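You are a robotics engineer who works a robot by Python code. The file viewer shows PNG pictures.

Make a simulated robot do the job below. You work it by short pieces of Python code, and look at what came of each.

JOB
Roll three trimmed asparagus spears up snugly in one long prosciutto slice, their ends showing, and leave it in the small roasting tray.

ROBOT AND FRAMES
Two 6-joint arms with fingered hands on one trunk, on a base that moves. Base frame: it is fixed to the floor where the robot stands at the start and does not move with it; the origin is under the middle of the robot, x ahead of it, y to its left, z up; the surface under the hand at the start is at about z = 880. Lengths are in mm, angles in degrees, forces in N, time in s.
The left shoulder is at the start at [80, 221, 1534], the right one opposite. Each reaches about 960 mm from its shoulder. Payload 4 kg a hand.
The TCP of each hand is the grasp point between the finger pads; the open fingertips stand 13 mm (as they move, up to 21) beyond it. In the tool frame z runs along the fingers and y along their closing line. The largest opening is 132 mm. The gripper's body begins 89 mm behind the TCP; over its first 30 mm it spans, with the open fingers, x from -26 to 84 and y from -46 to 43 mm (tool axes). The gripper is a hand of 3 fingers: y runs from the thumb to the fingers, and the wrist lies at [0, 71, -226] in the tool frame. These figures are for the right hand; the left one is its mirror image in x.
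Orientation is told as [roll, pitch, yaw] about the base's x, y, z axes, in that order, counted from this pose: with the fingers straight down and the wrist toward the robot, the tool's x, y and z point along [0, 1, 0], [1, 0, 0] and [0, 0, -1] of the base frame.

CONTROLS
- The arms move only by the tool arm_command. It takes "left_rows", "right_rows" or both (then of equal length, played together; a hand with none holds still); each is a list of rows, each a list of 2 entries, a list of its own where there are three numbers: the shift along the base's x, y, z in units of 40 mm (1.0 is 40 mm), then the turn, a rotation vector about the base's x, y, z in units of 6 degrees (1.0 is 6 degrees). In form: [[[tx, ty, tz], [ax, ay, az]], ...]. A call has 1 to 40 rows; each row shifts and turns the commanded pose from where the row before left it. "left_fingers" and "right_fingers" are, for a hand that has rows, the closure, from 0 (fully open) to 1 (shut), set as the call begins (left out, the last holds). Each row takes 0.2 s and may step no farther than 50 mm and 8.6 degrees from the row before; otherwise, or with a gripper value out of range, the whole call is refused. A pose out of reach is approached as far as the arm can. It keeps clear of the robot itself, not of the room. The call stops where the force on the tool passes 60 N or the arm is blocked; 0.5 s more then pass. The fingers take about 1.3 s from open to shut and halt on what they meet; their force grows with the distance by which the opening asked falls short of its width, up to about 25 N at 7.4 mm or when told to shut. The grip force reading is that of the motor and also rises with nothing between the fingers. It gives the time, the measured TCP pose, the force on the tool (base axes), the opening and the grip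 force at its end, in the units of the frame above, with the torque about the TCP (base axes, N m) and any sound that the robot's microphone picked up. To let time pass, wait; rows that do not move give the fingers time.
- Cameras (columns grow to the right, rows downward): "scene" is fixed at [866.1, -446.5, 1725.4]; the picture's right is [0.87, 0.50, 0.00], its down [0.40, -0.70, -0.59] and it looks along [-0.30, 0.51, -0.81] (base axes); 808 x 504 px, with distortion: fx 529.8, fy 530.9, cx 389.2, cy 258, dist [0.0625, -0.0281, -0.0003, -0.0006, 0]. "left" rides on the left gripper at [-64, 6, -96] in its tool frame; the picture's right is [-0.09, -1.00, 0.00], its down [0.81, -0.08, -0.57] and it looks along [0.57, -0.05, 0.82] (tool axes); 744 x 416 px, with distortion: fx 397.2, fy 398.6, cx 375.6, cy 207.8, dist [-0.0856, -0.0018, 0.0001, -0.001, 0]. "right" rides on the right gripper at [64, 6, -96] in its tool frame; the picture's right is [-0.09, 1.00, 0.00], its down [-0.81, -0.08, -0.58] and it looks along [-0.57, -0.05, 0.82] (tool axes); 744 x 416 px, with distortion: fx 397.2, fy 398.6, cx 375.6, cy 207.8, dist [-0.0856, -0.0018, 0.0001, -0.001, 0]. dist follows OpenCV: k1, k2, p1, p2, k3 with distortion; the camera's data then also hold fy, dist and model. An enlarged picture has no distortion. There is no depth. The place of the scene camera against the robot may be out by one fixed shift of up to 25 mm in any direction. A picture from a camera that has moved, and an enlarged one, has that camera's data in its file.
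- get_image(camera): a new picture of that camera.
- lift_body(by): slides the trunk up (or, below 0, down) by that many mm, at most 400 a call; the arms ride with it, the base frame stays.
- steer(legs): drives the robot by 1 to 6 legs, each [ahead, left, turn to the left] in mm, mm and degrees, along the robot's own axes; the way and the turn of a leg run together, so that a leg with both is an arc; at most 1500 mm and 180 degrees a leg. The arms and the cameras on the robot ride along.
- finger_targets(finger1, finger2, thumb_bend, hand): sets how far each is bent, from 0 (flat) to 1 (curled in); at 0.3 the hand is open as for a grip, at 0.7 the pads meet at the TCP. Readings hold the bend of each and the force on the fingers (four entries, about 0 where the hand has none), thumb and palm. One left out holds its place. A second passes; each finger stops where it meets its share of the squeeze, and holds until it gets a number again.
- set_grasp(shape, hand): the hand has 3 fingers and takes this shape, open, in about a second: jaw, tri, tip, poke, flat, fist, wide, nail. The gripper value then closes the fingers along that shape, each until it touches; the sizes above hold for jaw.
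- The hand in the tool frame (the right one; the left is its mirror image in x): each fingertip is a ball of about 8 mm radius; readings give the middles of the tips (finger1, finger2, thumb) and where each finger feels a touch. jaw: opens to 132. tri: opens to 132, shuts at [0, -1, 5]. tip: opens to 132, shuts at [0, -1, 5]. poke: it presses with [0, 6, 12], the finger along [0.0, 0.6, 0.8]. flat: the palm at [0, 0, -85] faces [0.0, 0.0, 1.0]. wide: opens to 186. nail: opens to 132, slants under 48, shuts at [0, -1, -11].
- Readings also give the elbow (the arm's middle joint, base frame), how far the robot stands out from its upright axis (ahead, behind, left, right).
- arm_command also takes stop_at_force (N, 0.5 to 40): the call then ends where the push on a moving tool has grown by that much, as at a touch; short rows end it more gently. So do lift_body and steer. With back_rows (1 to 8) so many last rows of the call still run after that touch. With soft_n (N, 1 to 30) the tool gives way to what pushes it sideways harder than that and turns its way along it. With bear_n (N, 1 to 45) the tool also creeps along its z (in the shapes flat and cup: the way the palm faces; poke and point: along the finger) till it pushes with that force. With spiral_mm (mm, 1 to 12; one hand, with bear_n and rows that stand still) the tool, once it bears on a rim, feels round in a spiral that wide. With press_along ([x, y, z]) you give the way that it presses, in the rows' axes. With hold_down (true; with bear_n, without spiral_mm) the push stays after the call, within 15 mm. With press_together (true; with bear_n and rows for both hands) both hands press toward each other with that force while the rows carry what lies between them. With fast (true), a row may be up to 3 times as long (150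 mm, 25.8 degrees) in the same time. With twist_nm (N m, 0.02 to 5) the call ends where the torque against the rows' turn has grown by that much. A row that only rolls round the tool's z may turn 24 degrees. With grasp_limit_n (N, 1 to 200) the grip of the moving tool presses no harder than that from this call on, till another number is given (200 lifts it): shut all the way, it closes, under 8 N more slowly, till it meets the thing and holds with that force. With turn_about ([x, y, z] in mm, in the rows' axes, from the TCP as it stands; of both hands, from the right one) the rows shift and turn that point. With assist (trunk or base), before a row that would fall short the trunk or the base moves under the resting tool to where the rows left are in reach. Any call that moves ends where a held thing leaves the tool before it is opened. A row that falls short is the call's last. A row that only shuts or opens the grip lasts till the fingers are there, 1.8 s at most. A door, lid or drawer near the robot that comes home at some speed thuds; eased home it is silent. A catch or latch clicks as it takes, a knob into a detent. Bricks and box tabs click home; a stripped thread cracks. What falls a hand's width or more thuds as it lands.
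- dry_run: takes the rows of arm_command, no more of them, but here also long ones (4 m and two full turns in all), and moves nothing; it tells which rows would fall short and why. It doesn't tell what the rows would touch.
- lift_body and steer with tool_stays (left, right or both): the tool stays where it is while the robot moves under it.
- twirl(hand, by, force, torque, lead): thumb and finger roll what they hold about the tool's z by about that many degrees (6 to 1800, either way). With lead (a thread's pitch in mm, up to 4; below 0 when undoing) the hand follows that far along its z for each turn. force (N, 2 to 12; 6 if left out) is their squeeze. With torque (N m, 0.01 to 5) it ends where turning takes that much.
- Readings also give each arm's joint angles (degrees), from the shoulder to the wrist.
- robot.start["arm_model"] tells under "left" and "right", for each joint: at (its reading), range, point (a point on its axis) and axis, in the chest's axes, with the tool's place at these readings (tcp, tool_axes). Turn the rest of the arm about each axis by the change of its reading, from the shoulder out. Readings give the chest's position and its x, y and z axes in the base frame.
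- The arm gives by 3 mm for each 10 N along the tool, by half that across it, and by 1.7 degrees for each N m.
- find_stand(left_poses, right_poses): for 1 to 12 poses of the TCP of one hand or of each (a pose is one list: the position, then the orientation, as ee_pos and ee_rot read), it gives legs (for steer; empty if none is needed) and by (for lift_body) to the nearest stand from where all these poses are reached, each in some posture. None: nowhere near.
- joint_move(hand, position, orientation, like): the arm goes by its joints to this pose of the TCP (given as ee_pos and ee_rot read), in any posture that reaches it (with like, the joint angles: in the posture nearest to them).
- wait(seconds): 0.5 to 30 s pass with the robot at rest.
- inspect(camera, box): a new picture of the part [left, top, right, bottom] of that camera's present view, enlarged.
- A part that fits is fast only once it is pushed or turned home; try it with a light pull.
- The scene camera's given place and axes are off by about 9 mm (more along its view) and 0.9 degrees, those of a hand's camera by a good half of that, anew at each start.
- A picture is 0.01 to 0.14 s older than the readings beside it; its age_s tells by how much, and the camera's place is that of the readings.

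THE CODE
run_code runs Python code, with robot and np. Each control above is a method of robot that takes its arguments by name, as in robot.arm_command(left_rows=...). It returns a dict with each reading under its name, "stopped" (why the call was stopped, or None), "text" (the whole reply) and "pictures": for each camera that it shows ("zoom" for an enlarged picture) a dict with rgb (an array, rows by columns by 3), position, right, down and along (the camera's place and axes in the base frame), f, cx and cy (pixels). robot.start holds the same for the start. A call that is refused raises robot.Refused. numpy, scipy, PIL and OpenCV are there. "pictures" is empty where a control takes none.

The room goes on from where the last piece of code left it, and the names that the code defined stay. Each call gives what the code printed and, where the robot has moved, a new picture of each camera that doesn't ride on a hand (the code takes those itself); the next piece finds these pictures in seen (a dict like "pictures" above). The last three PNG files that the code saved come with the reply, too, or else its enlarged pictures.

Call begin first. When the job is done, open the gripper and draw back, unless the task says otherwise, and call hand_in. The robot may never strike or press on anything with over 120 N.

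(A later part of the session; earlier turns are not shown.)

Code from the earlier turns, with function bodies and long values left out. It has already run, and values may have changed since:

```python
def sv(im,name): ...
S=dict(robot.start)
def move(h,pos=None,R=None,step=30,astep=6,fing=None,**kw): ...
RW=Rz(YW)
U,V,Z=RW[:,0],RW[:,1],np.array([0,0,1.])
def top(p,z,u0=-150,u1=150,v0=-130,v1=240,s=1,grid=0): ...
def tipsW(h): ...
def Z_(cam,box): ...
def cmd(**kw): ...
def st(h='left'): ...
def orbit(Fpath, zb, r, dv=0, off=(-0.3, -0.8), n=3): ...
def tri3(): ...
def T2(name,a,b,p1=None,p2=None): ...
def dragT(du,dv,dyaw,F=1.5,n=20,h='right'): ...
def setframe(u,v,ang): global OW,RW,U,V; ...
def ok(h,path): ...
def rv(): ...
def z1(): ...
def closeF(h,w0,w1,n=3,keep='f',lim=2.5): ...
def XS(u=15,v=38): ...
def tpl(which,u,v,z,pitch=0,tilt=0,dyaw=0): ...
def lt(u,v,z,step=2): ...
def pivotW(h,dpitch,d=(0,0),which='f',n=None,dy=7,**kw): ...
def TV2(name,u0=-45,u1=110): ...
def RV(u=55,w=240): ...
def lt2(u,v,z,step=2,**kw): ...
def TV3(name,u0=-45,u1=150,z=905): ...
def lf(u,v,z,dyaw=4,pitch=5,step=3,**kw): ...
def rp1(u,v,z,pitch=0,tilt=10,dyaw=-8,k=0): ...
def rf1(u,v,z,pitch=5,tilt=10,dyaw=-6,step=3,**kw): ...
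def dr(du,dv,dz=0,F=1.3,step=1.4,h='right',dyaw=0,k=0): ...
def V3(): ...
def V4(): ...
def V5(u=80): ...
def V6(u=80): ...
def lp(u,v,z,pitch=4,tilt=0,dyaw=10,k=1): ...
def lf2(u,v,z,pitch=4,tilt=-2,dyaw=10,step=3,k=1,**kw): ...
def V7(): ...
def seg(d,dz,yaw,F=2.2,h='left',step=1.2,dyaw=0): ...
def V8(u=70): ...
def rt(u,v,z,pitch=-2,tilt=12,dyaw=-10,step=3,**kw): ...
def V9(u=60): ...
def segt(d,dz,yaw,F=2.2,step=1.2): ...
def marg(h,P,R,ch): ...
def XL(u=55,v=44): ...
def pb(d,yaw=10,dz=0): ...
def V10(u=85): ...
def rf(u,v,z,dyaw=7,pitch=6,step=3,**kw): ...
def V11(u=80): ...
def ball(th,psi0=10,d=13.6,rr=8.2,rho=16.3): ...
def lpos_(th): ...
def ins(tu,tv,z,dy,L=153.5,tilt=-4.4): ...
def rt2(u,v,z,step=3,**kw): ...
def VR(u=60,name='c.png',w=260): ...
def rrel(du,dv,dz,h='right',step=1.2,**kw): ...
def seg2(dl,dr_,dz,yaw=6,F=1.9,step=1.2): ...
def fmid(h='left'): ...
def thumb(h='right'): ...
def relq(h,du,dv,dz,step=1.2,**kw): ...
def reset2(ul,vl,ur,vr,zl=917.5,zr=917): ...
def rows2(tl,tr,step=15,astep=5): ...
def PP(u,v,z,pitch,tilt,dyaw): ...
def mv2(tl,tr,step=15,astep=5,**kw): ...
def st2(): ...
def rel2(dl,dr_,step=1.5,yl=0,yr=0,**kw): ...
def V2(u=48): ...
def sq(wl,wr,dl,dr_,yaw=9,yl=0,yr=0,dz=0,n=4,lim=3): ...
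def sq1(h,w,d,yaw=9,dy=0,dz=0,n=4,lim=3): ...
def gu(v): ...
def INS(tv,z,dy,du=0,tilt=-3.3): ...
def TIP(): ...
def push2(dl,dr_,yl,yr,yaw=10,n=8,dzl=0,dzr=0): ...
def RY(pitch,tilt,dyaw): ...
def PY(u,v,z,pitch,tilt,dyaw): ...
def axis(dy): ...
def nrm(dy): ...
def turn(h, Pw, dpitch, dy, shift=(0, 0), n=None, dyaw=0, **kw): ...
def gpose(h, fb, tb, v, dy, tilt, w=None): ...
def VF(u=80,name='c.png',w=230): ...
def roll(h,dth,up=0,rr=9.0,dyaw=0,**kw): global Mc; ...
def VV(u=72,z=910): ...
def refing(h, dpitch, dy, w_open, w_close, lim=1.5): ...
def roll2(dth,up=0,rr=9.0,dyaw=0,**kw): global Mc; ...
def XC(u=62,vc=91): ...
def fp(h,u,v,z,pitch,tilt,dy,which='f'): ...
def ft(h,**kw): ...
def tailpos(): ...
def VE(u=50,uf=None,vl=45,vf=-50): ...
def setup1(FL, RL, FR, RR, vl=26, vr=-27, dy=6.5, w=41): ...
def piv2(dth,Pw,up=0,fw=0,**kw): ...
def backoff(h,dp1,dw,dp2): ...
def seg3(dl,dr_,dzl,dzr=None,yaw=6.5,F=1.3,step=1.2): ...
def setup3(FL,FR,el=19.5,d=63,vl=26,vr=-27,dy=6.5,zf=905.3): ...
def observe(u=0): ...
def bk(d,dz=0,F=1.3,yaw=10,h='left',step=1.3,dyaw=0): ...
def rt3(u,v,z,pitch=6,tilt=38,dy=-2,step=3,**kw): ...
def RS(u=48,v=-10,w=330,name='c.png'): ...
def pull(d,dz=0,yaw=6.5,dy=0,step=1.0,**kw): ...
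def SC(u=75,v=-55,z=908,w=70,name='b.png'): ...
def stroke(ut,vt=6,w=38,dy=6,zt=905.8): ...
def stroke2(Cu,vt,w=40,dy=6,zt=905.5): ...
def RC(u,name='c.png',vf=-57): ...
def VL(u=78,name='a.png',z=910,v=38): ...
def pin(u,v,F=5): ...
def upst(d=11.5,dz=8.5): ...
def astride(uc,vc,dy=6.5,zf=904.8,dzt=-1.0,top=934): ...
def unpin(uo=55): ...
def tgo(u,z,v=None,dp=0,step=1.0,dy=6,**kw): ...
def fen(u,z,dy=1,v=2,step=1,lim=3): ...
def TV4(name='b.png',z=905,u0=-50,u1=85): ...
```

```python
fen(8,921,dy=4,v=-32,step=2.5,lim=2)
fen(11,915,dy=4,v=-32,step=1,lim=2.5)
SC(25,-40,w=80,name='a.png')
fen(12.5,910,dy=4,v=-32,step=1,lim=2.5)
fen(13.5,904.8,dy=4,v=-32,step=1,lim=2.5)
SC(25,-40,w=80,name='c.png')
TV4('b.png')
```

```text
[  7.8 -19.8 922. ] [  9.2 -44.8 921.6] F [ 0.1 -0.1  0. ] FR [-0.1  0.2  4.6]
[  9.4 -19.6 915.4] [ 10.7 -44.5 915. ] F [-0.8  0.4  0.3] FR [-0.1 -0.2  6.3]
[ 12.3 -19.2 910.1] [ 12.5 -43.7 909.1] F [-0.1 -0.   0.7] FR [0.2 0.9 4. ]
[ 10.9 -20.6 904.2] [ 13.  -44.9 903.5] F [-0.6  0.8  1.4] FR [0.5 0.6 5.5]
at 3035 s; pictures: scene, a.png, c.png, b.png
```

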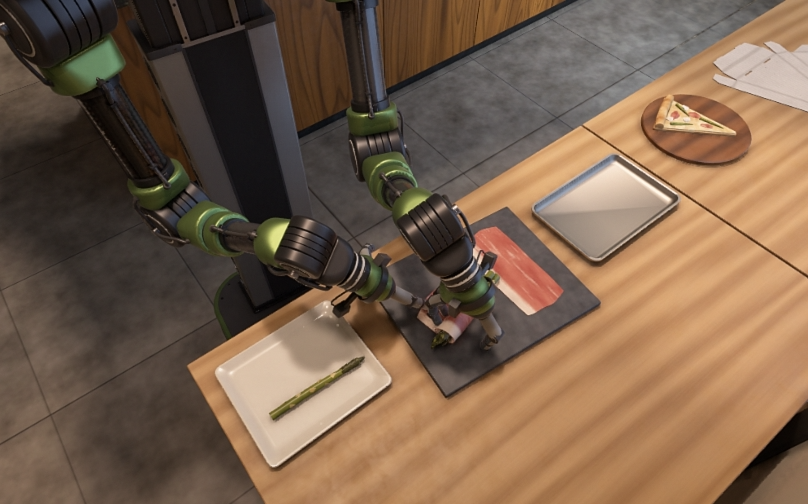

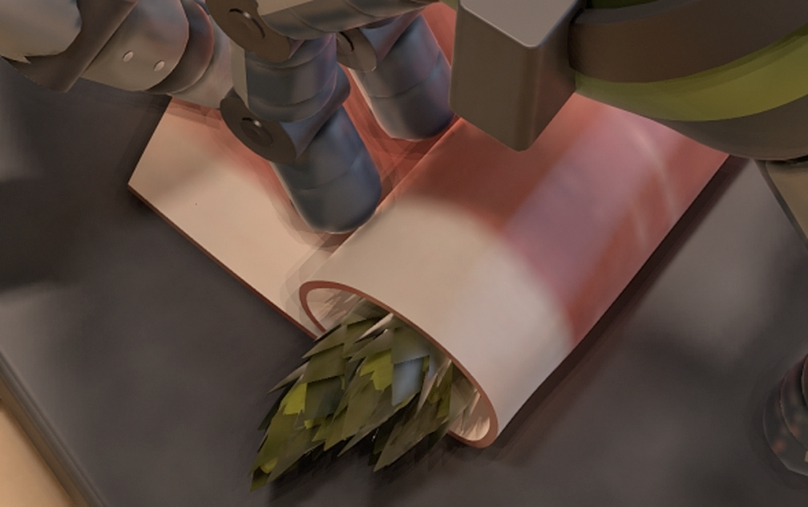

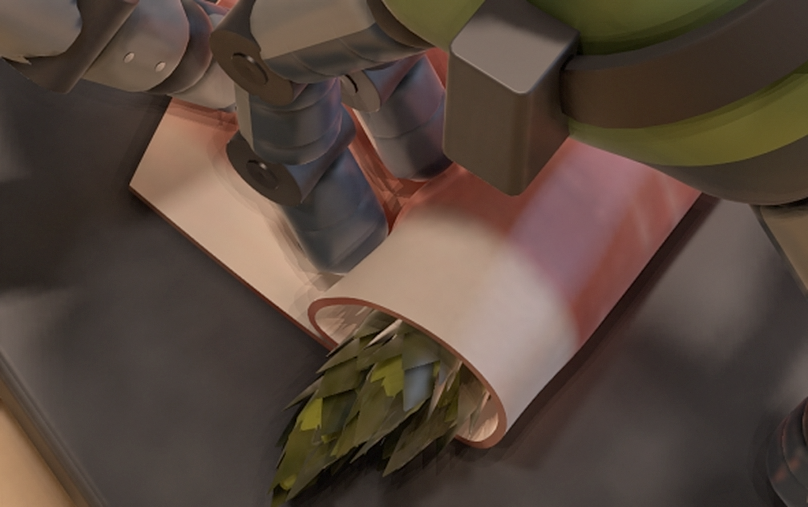

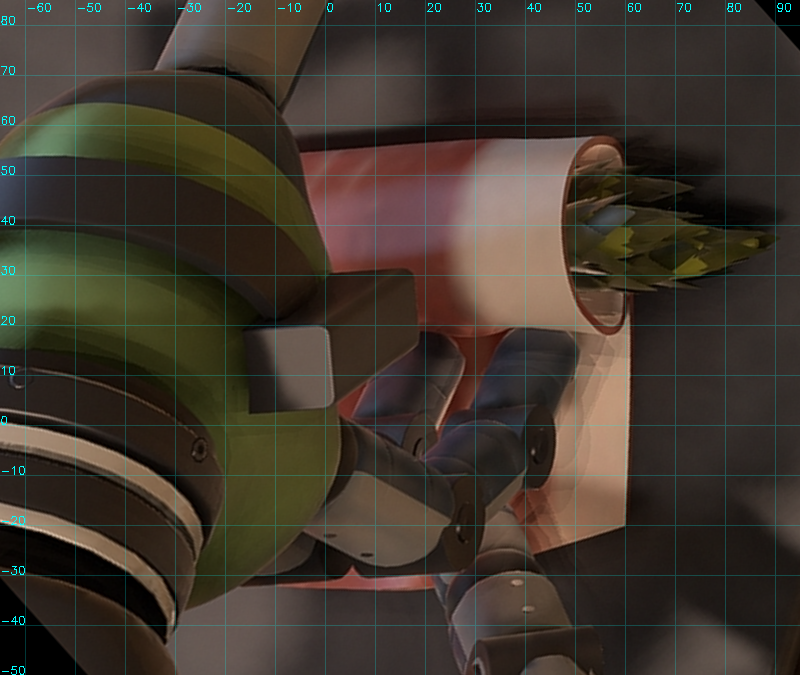

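```python
fen(7,906,dy=4,v=-32,step=1.5)
fen(8,918,dy=5,v=-32,step=2.5)
fen(14.5,915,dy=5,v=-32,step=1,lim=2.5)
fen(15.5,910,dy=5,v=-32,step=1,lim=2.5)
fen(16.5,905,dy=5,v=-32,step=1,lim=2.5)
SC(25,-40,w=80,name='c.png')
TV4('b.png')
```

```text
[  7.4 -19.5 906.5] [  8.5 -44.4 906.2] F [-0.4  0.1  0.3] FR [ 0.7 -0.9  5.2]
[  6.4 -19.5 918.4] [  7.8 -44.5 917.9] F [-0.5 -0.5  0.7] FR [1.3 0.6 4.7]
[ 13.5 -19.5 916.1] [ 15.1 -44.5 915.8] F [-0.3 -0.4  0.2] FR [1.  0.3 4.7]
NOTE: ["stopped in row 7 (left hand): the force on the tool changed by as much as was asked; the commanded pose now lies on the row's line, as far along as the tool got"]
[ 14.7 -20.3 910.6] [ 18.3 -44.7 910.1] F [-1.  -0.8  1.7] FR [-0.1  0.2  6.2]
NOTE: ["stopped in row 5 (left hand): the force on the tool changed by as much as was asked; the commanded pose now lies on the row's line, as far along as the tool got"]
[ 15.9 -19.2 911.7] [ 18.4 -43.1 909.1] F [-0.8 -0.6  1.4] FR [0.6 0.  5.9]
at 3044 s; pictures: scene, c.png, b.png
```

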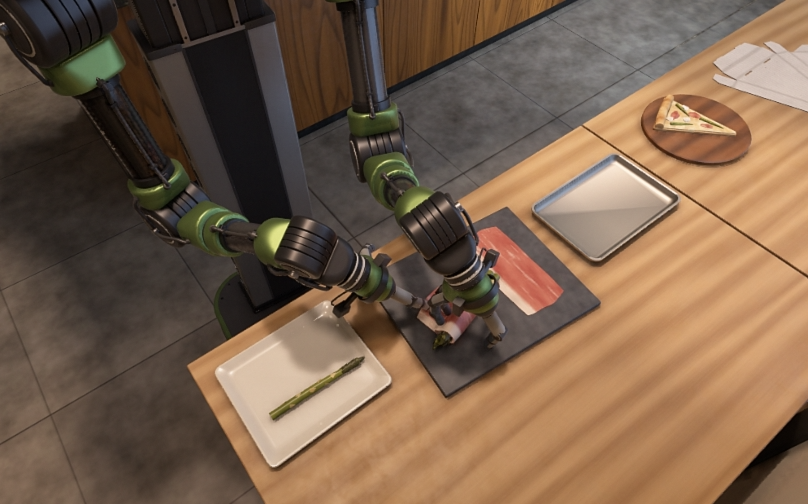

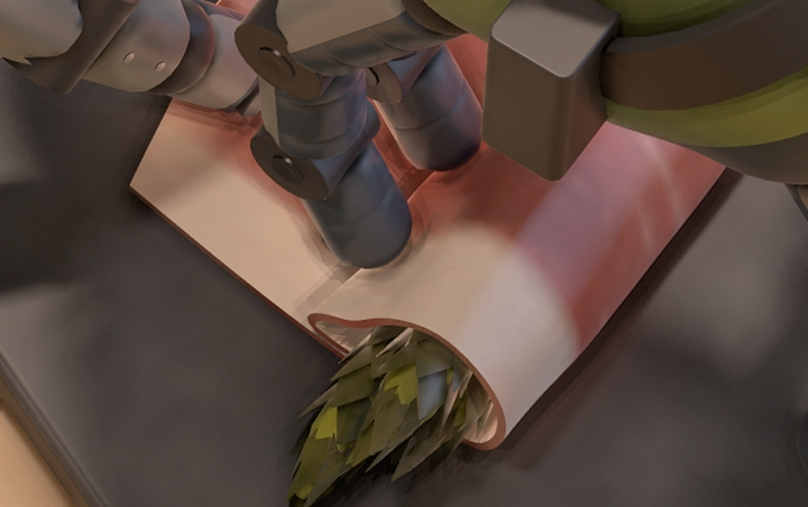

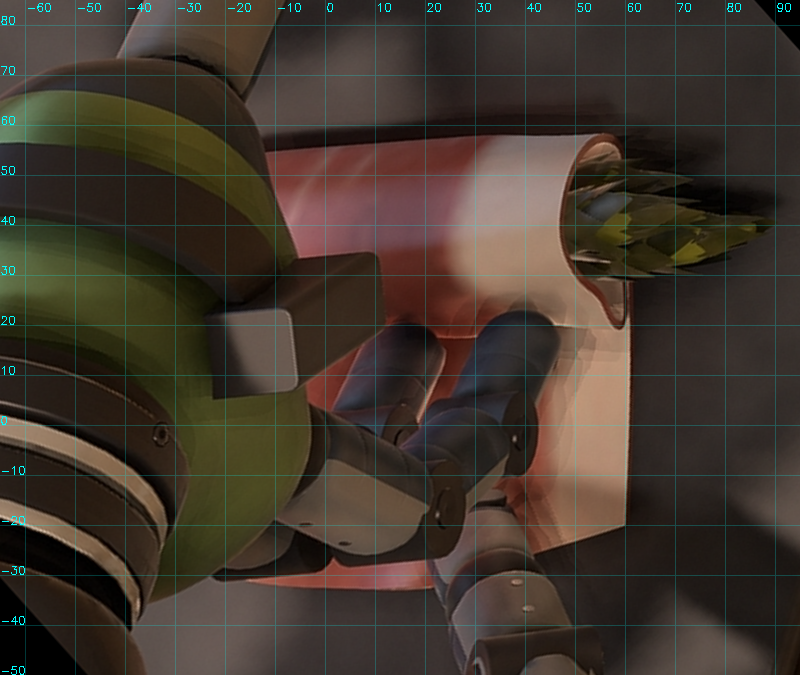

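```python
fen(12,917,dy=5,v=-32,step=1.5)
fen(5,915,dy=5,v=-32,step=2)
TV4('a.png')
fen(6,904.6,dy=5,v=-32,step=1.5,lim=2.5)
fen(13,904.6,dy=5,v=-32,step=1,lim=2.5)
TV4('b.png')
fen(17,904.6,dy=5,v=-32,step=1,lim=2.5)
TV4('c.png')
```

```text
[ 10.5 -20.3 916.9] [ 14.  -44.8 914.2] F [-0.8 -0.2 -0.3] FR [-0.6 -1.2  5.3]
[  3.1 -18.3 915.2] [  6.6 -42.8 912.5] F [-0.1  0.7  0.3] FR [-0.6 -0.1  4.7]
[  1.6 -21.2 909.1] [  5.1 -45.7 906.2] F [-0.1 -0.1 -0.4] FR [-0.6  0.2  5.7]
[ 13.  -19.1 902.3] [ 14.7 -43.2 899.4] F [-0.3  0.3  0.4] FR [-0.6 -0.   5. ]
[ 15.5 -19.4 906.5] [ 19.3 -43.9 904.8] F [-0.   0.2 -0.9] FR [ 0.  -0.1  5.1]
at 3053 s; pictures: scene, a.png, b.png, c.png
```

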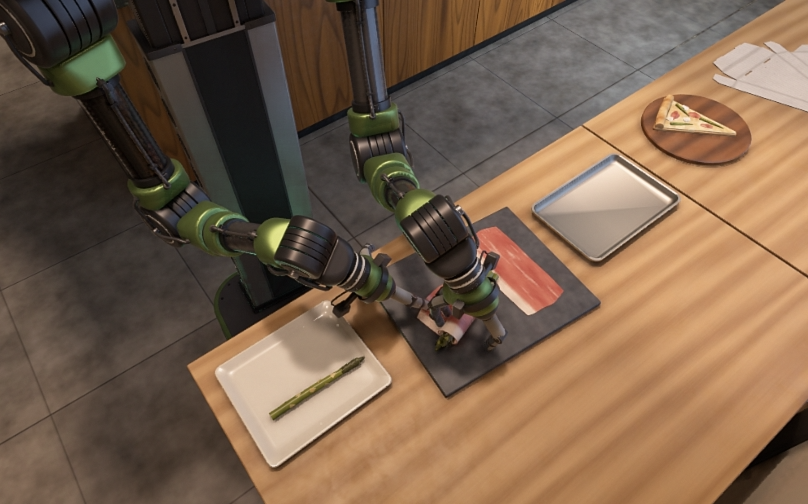

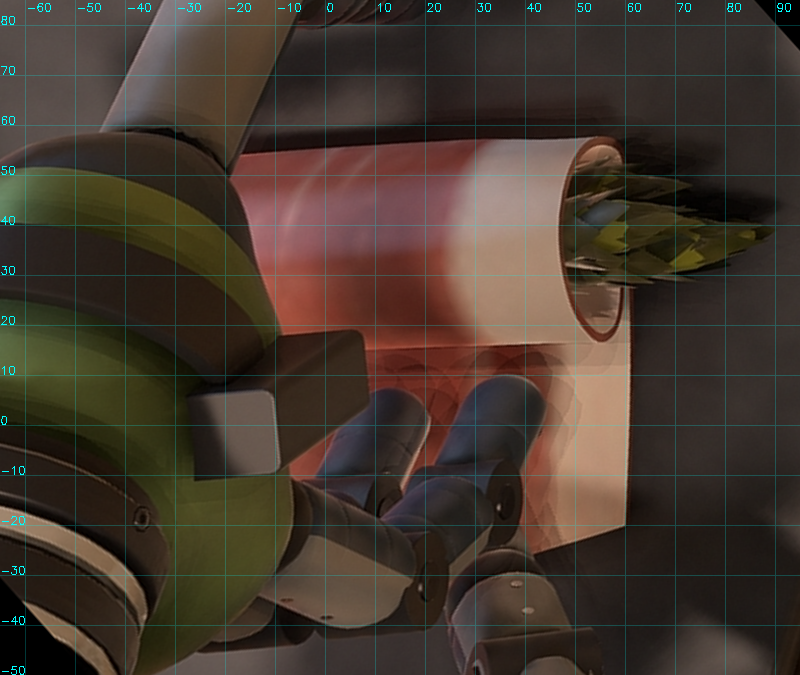

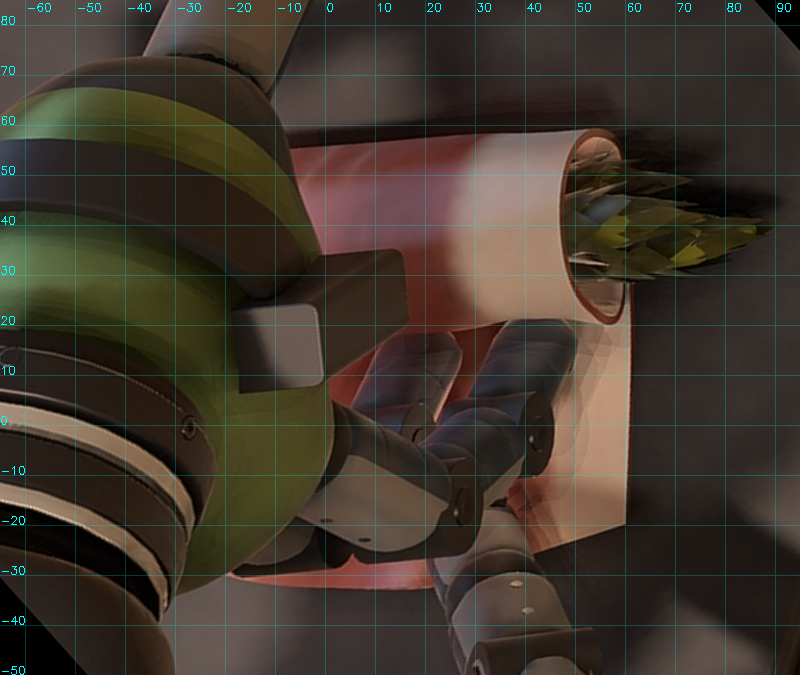

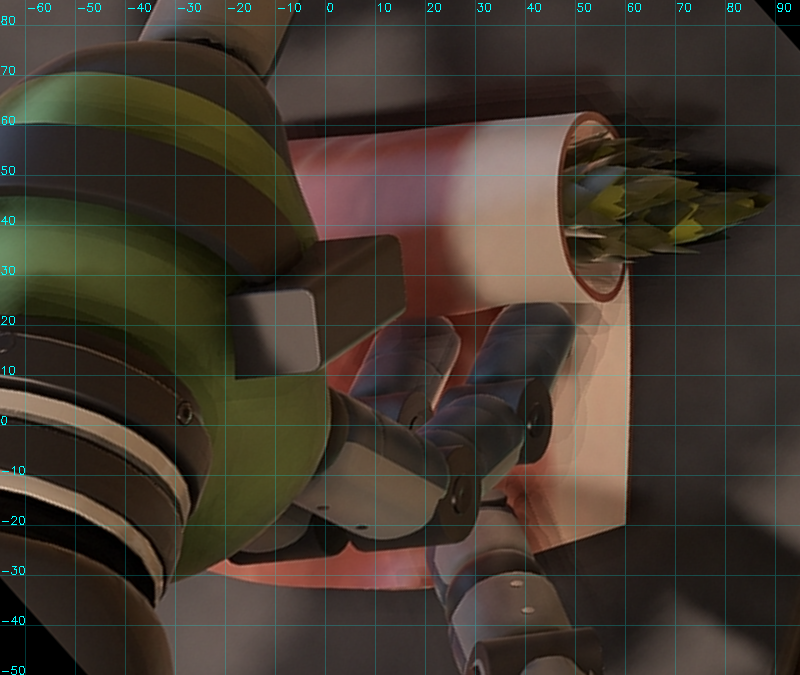

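```python
fen(9,906,dy=5,v=-32,step=1.5)
fen(8,925,dy=5,v=-10,step=3)
fen(8,945,dy=5,v=10,step=6)
unpin(45)
RC(40)
TV4('b.png')
```

```text
[  8.6 -19.6 909.3] [ 12.3 -44.  907.6] F [-0.3  0.5  0.4] FR [ 0.6 -0.7  5.4]
[  5.1   2.  925.6] [  8.7 -22.4 924.1] F [-0.3 -0.2  0.7] FR [-1.   0.1  4.9]
[  6.   22.1 944.4] [  9.7  -2.3 942.7] F [ 0.5 -0.5  0.3] FR [0.8 0.6 6.1]
at 3065 s; pictures: scene, c.png, b.png
```

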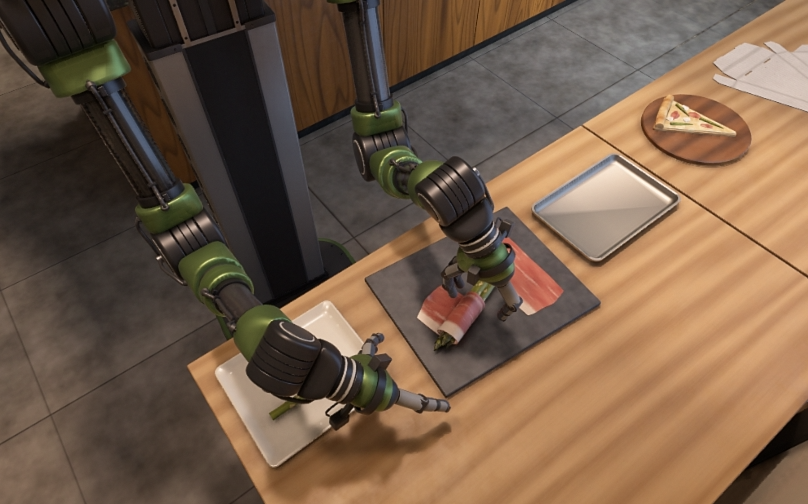

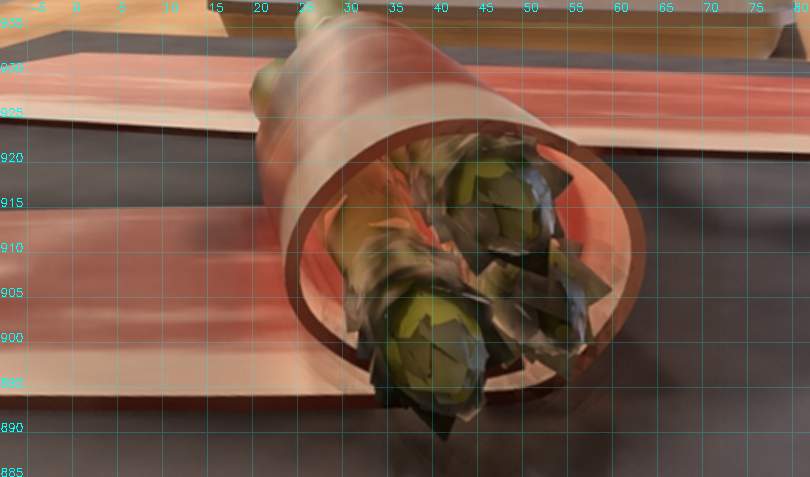

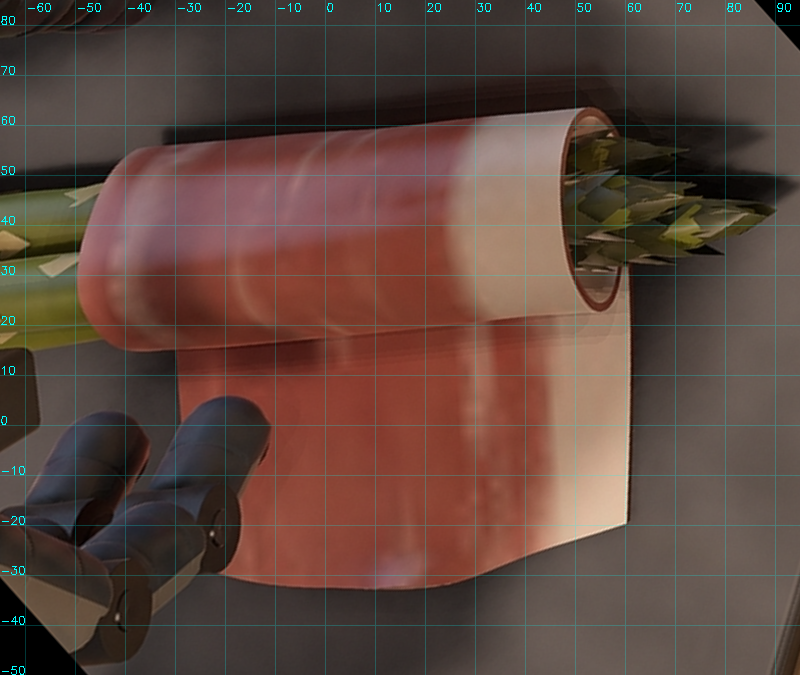

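```python
def tpose(u,v,z,pitch=3,dy=5): return fp('left',u,v,z,pitch,1.5,dy,which='t')
move('left',*tpose(74,8,945),step=6,astep=2)
move('left',*tpose(72,8,920),step=4,astep=2,stop_at_force=3)
move('left',*tpose(70,8,904),step=2,astep=2,stop_at_force=3); st('left')
def path(pts,dy=5,step=1.0,**kw):
    rows=[]
    for du,dz in pts:
        d=nrm(dy)*du+Z*dz; n=max(1,int(np.ceil(np.linalg.norm(d)/step)))
        rows+=[[list(d/n/40),[0,0,0]]]*n
    r=cmd(left_rows=rows,**kw); st('left'); return r
RC(45,'a.png')
```

```text
left thumb [ 68.1   7.6 902.8] fing [-20.6   0.1 907.9] w 73.1 gf 0.0 F [-0.5 -0.6  1.3] ff [0.0, 0.0, 0.0]
at 3070 s; pictures: scene, a.png
```

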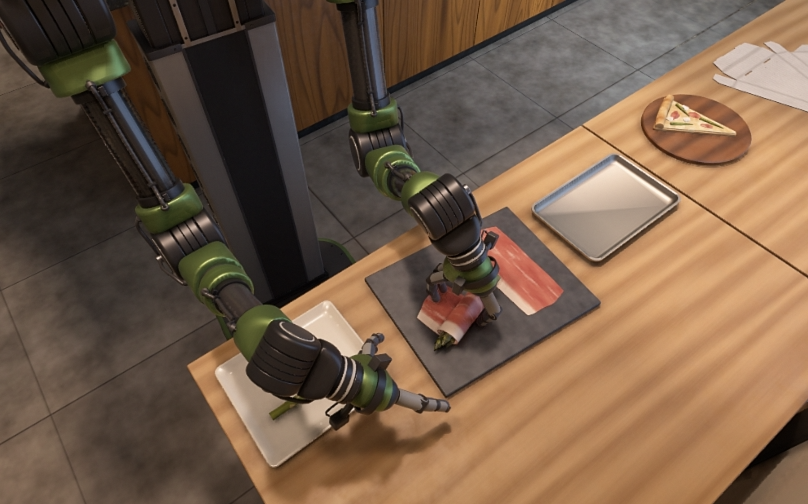

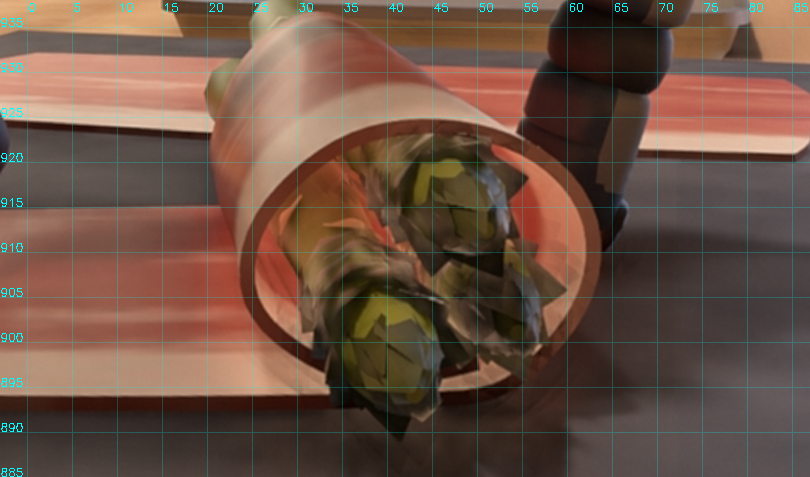

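```python
path([(-3.5,0.5),(-3.5,5),(-4.5,5)])
RC(40,'a.png')
path([(-4.5,4)])
RC(38,'c.png')
TV4('b.png')
```

```text
left thumb [ 57.1   7.8 912.7] fing [-31.6   0.3 917.6] w 73.2 gf 0.0 F [-0.   0.2  0.2] ff [0.0, 0.0, 0.1]
left thumb [ 53.9   6.  917. ] fing [-34.8  -1.5 921.9] w 73.2 gf 0.1 F [0.2 0.2 0.2] ff [0.0, 0.1, 0.1]
at 3076 s; pictures: scene, a.png, c.png, b.png
```

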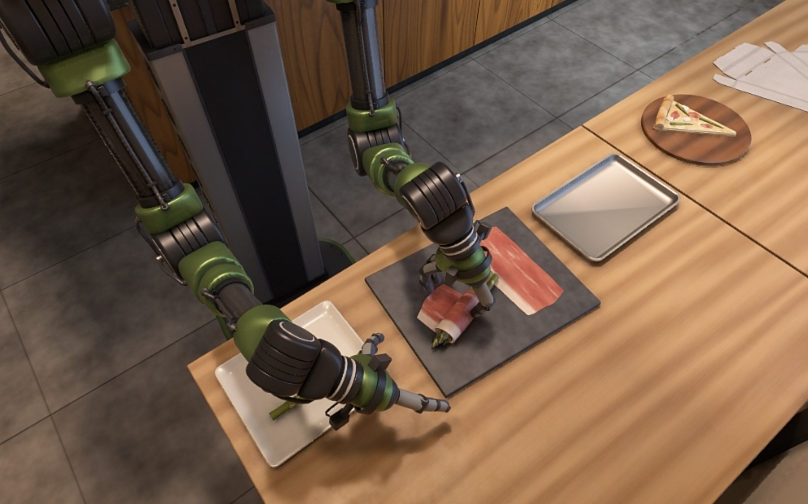

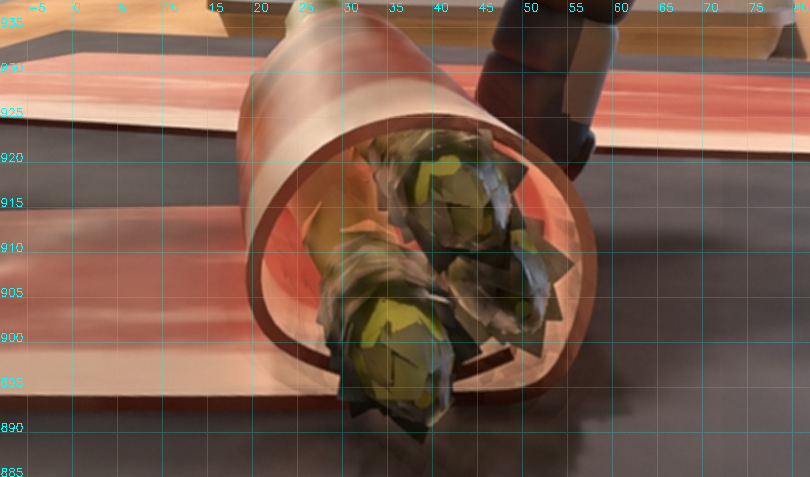

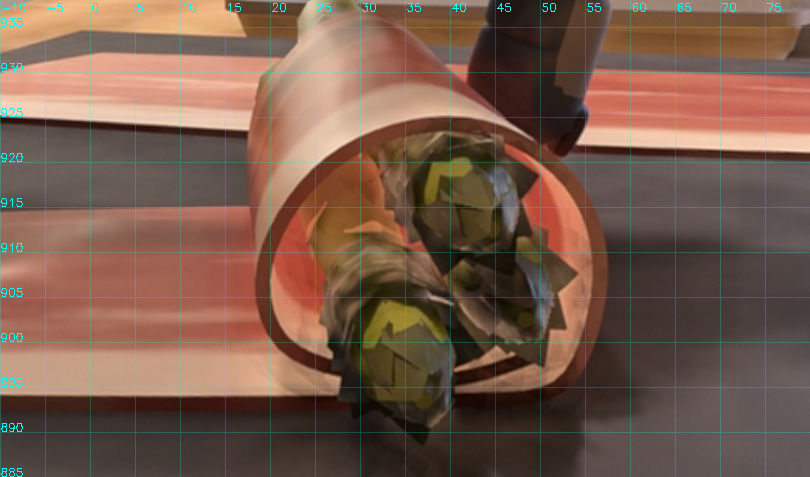

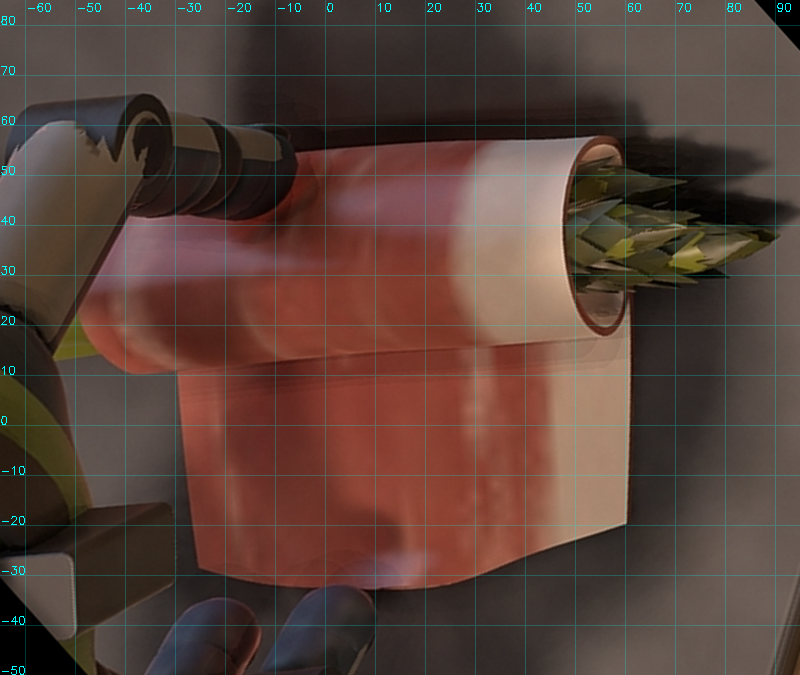

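```python
def stroke(u0,pts,v=8,z0=903.3,dy=5):
    t=thumb('left')
    move('left',*tpose(max(u0+3,t[0]+5),v,t[2]+0.5,dy=dy),step=2.5,astep=2)
    move('left',*tpose(u0+3,v,z0,dy=dy),step=2,astep=2,stop_at_force=3); 
    t=thumb('left'); print('low',t.round(1))
    path([(u0-t[0],z0-t[2]+0.3)]+pts,dy=dy)
stroke(58.5,[(-4,5),(-5,5),(-4.5,4)])
RC(33,'c.png')
TV4('b.png')
```

```text
low [ 61.6   8.7 903.9]
left thumb [ 45.4   6.5 917.5] fing [-43.3  -1.2 922.1] w 73.4 gf 0.1 F [ 0.3 -1.2  0. ] ff [0.0, 0.0, 0.0]
at 3085 s; pictures: scene, c.png, b.png
```

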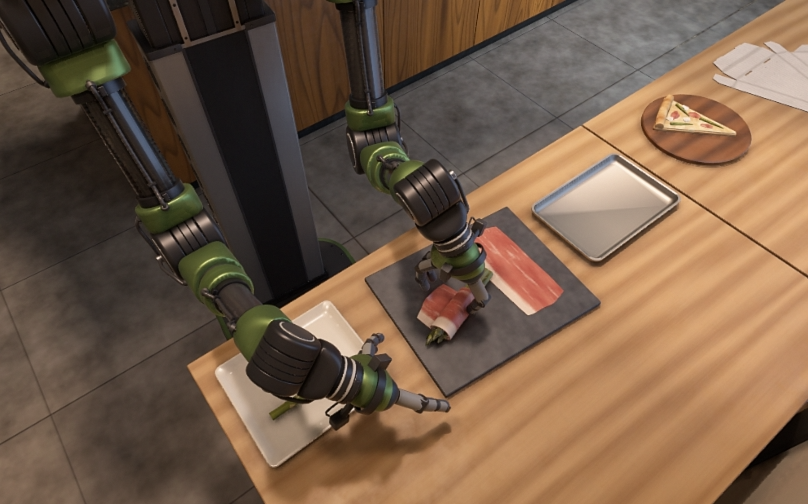

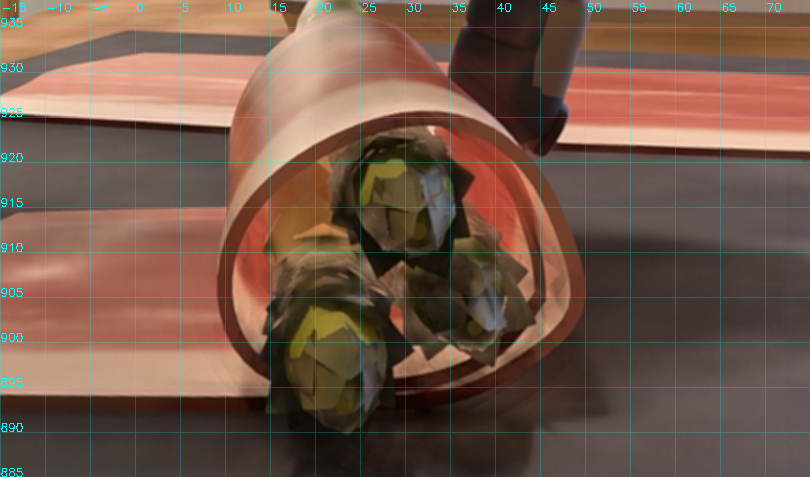

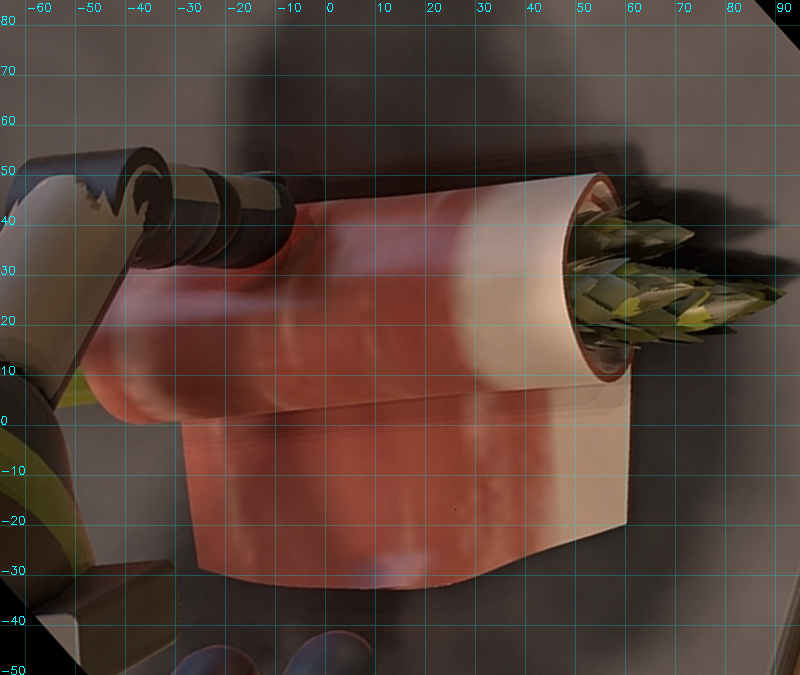

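```python
stroke(50,[(-3.5,5),(-5,5),(-4.5,4)],v=14)
RC(25,'c.png')
TV4('b.png',u0=-60,u1=75)
```

```text
low [ 51.4  13.  903.4]
left thumb [ 37.7  11.8 918.9] fing [-51.    4.9 923.7] w 73.3 gf 0.0 F [1.5 1.1 0.2] ff [0.0, 0.1, 0.0]
at 3094 s; pictures: scene, c.png, b.png
```

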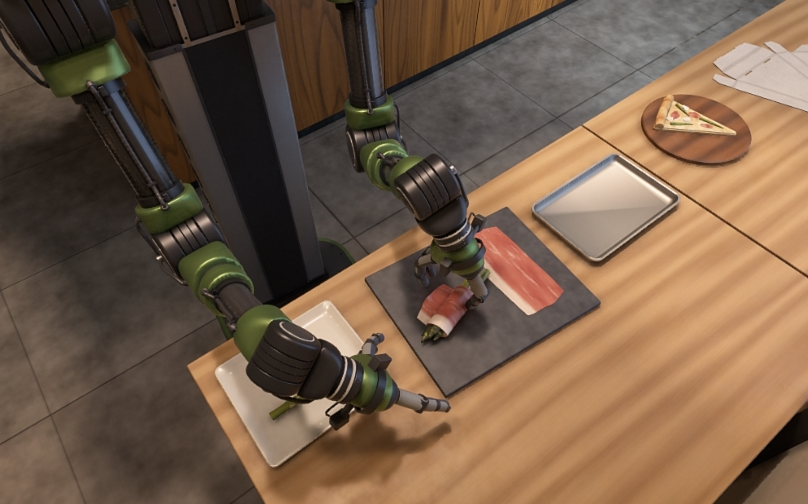

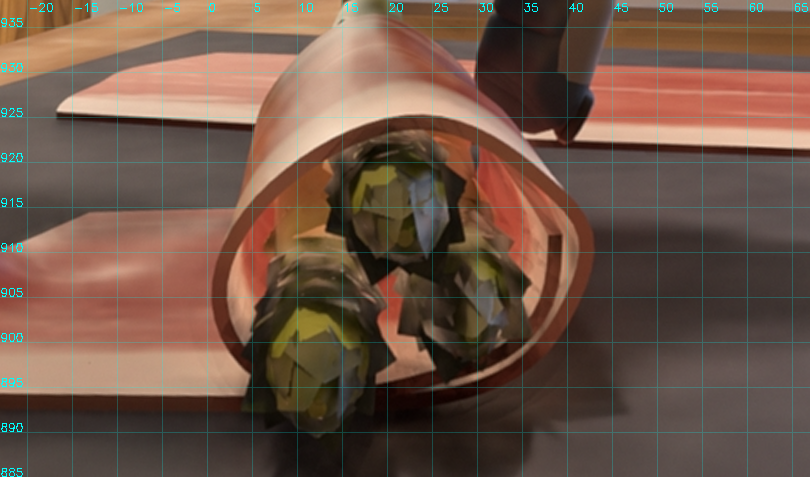

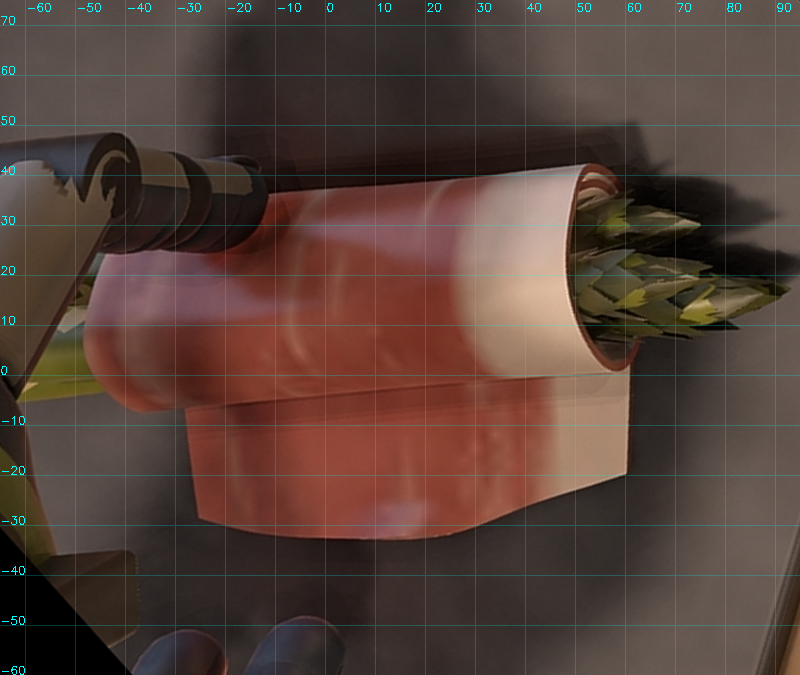

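```python
stroke(42,[(-3.5,5),(-5,5),(-4.5,4)],v=12)
RC(17,'c.png')
TV4('b.png',u0=-70,u1=65)
```

```text
low [ 44.1  11.8 903.1]
left thumb [ 29.4  11.6 916.8] fing [-59.3   4.  921.6] w 73.3 gf 0.0 F [-0.3  0.  -0.6] ff [0.0, 0.0, 0.0]
at 3102 s; pictures: scene, c.png, b.png
```

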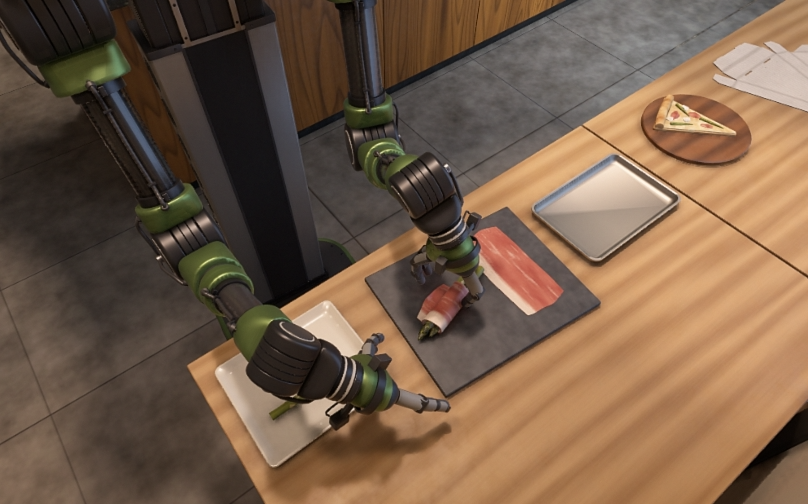

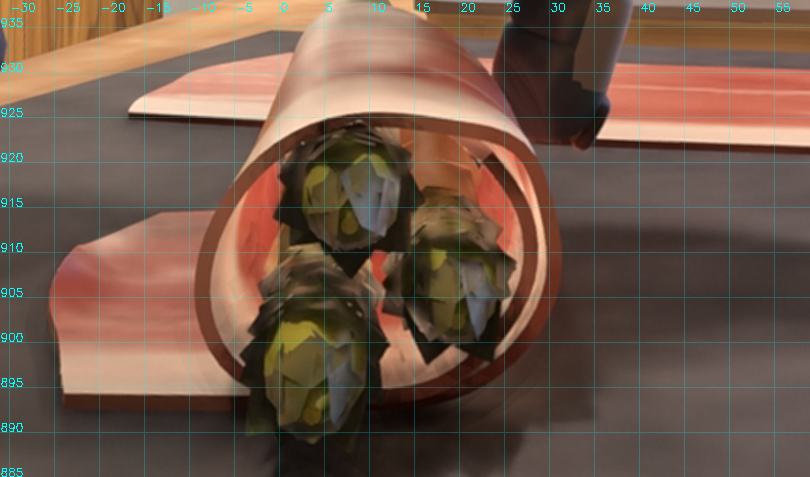

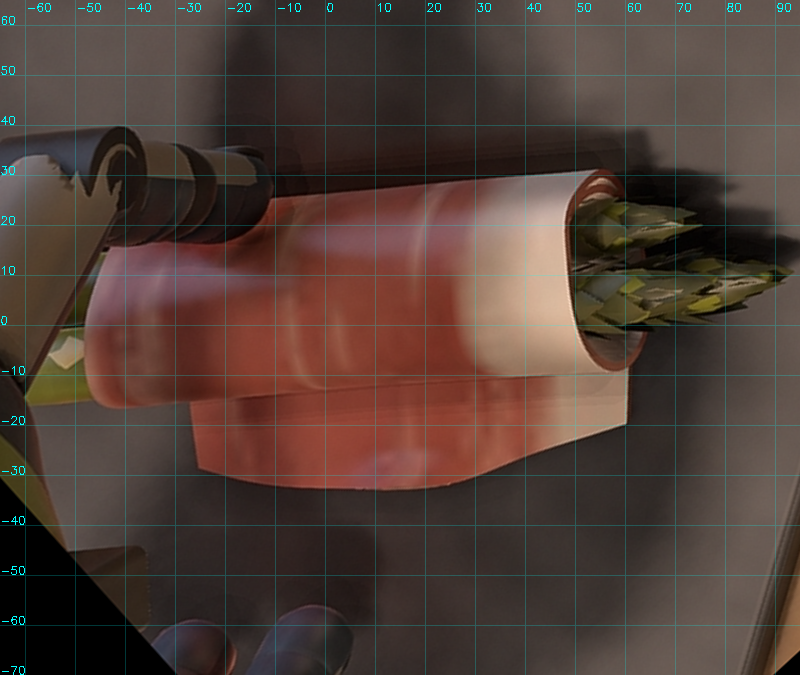

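```python
t=thumb('left'); move('left',*tpose(t[0]+6,12,t[2]+0.5),step=1.5,astep=2)
RC(12,'a.png')
stroke(32.5,[(-3.5,5),(-5,5),(-4.5,4)],v=12)
RC(5,'c.png')
TV4('b.png',u0=-80,u1=55)
```

```text
low [ 37.7  11.2 903.3]
left thumb [ 18.1  12.7 917.5] fing [-71.2   4.5 922.6] w 73.9 gf 0.1 F [-0.6 -1.1  0.1] ff [0.1, 0.1, 0.0]
at 3113 s; pictures: scene, a.png, c.png, b.png
```

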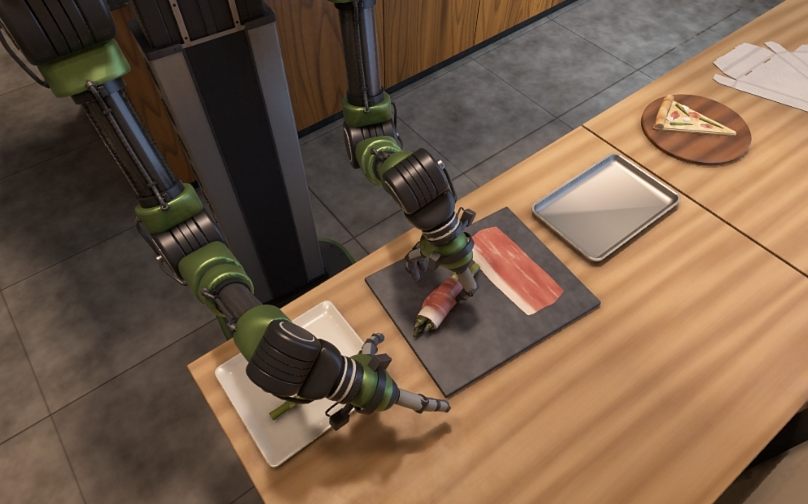

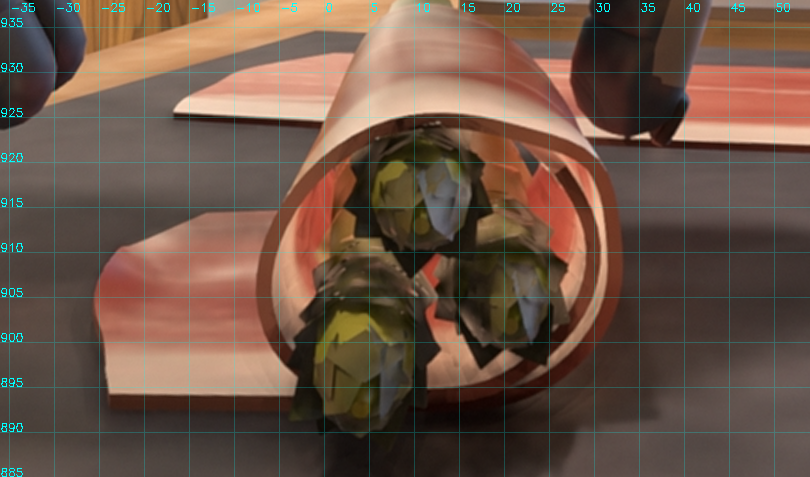

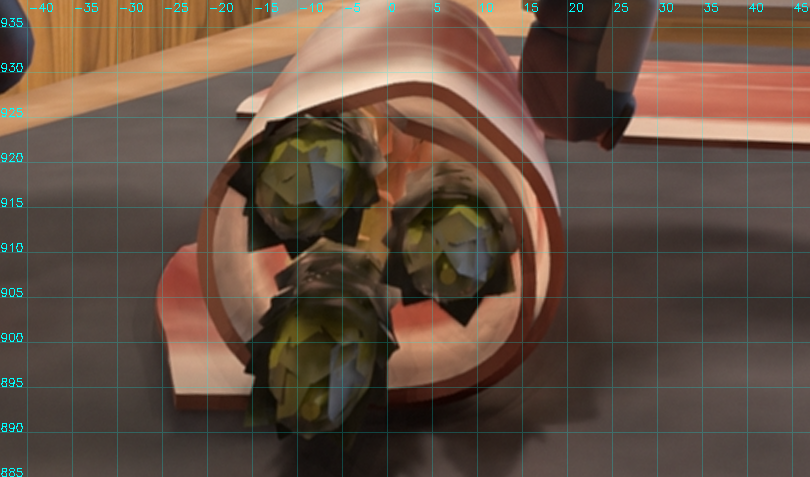

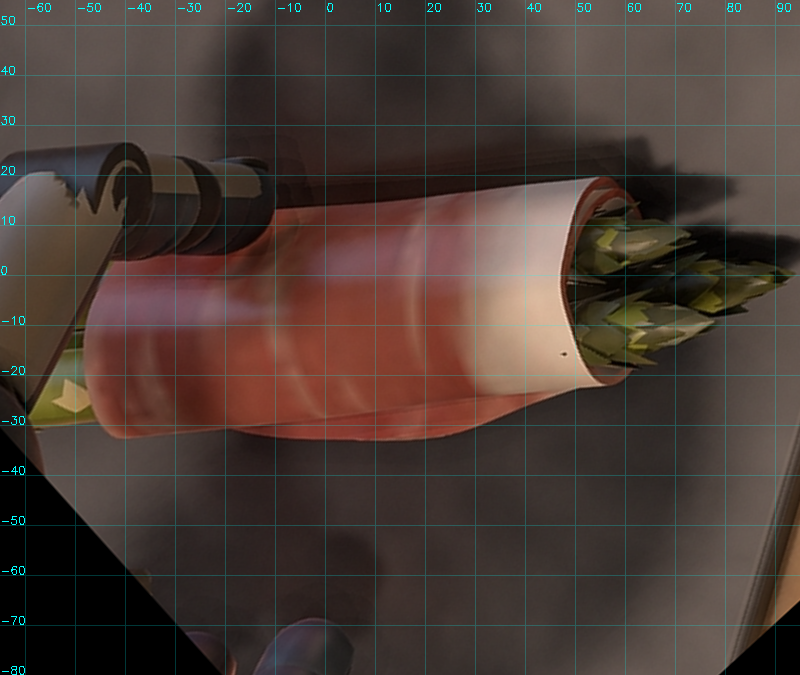

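```python
path([(-4.5,3.5),(-4.5,2.2)])
RC(-5,'a.png')
```

```text
left thumb [ 11.6  10.  923.9] fing [-78.6   2.3 928. ] w 72.3 gf 0.1 F [ 0.8 -0.2 -0.6] ff [0.0, 0.0, 0.0]
at 3116 s; pictures: scene, a.png
```

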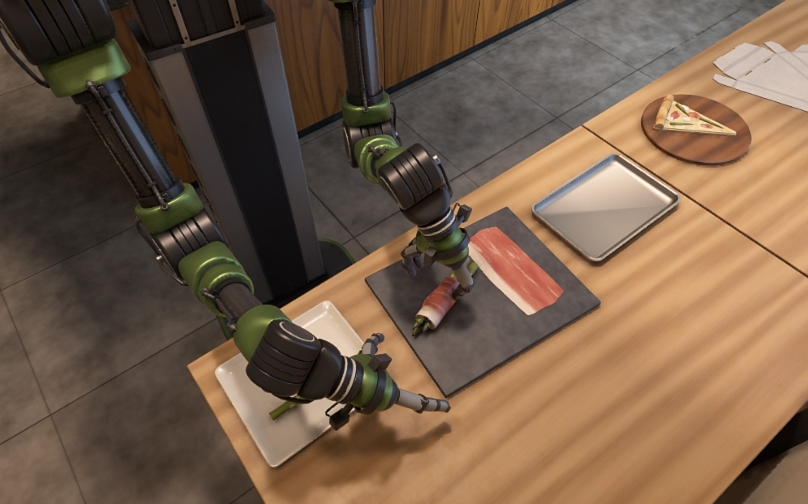

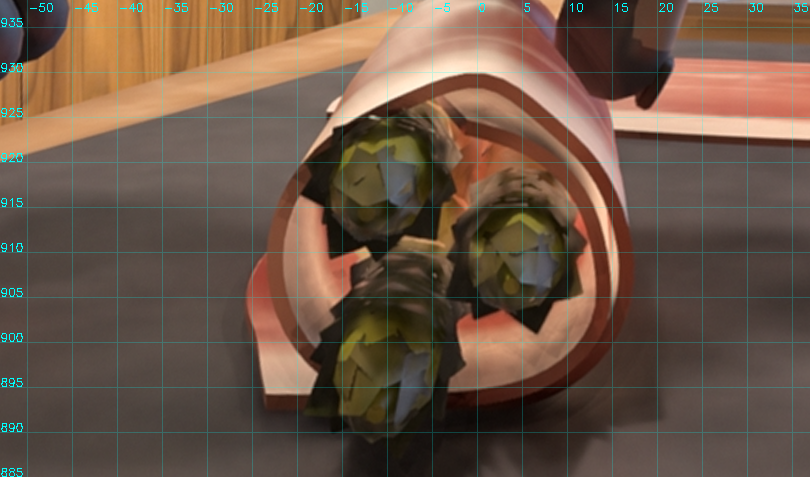

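```python
t=thumb('left'); move('left',*tpose(22,11,t[2]-1),step=2,astep=2)
RC(-5,'a.png')
stroke(17.5,[(-3.5,4.5),(-5,5)],v=11,z0=904.5)
RC(-10,'c.png')
```

```text
low [ 22.7  11.  904.4]
left thumb [  9.6  10.9 914.9] fing [-79.7   3.6 918.2] w 72.7 gf 0.2 F [1.  0.1 0.3] ff [0.0, 0.0, 0.0]
at 3128 s; pictures: scene, a.png, c.png
```

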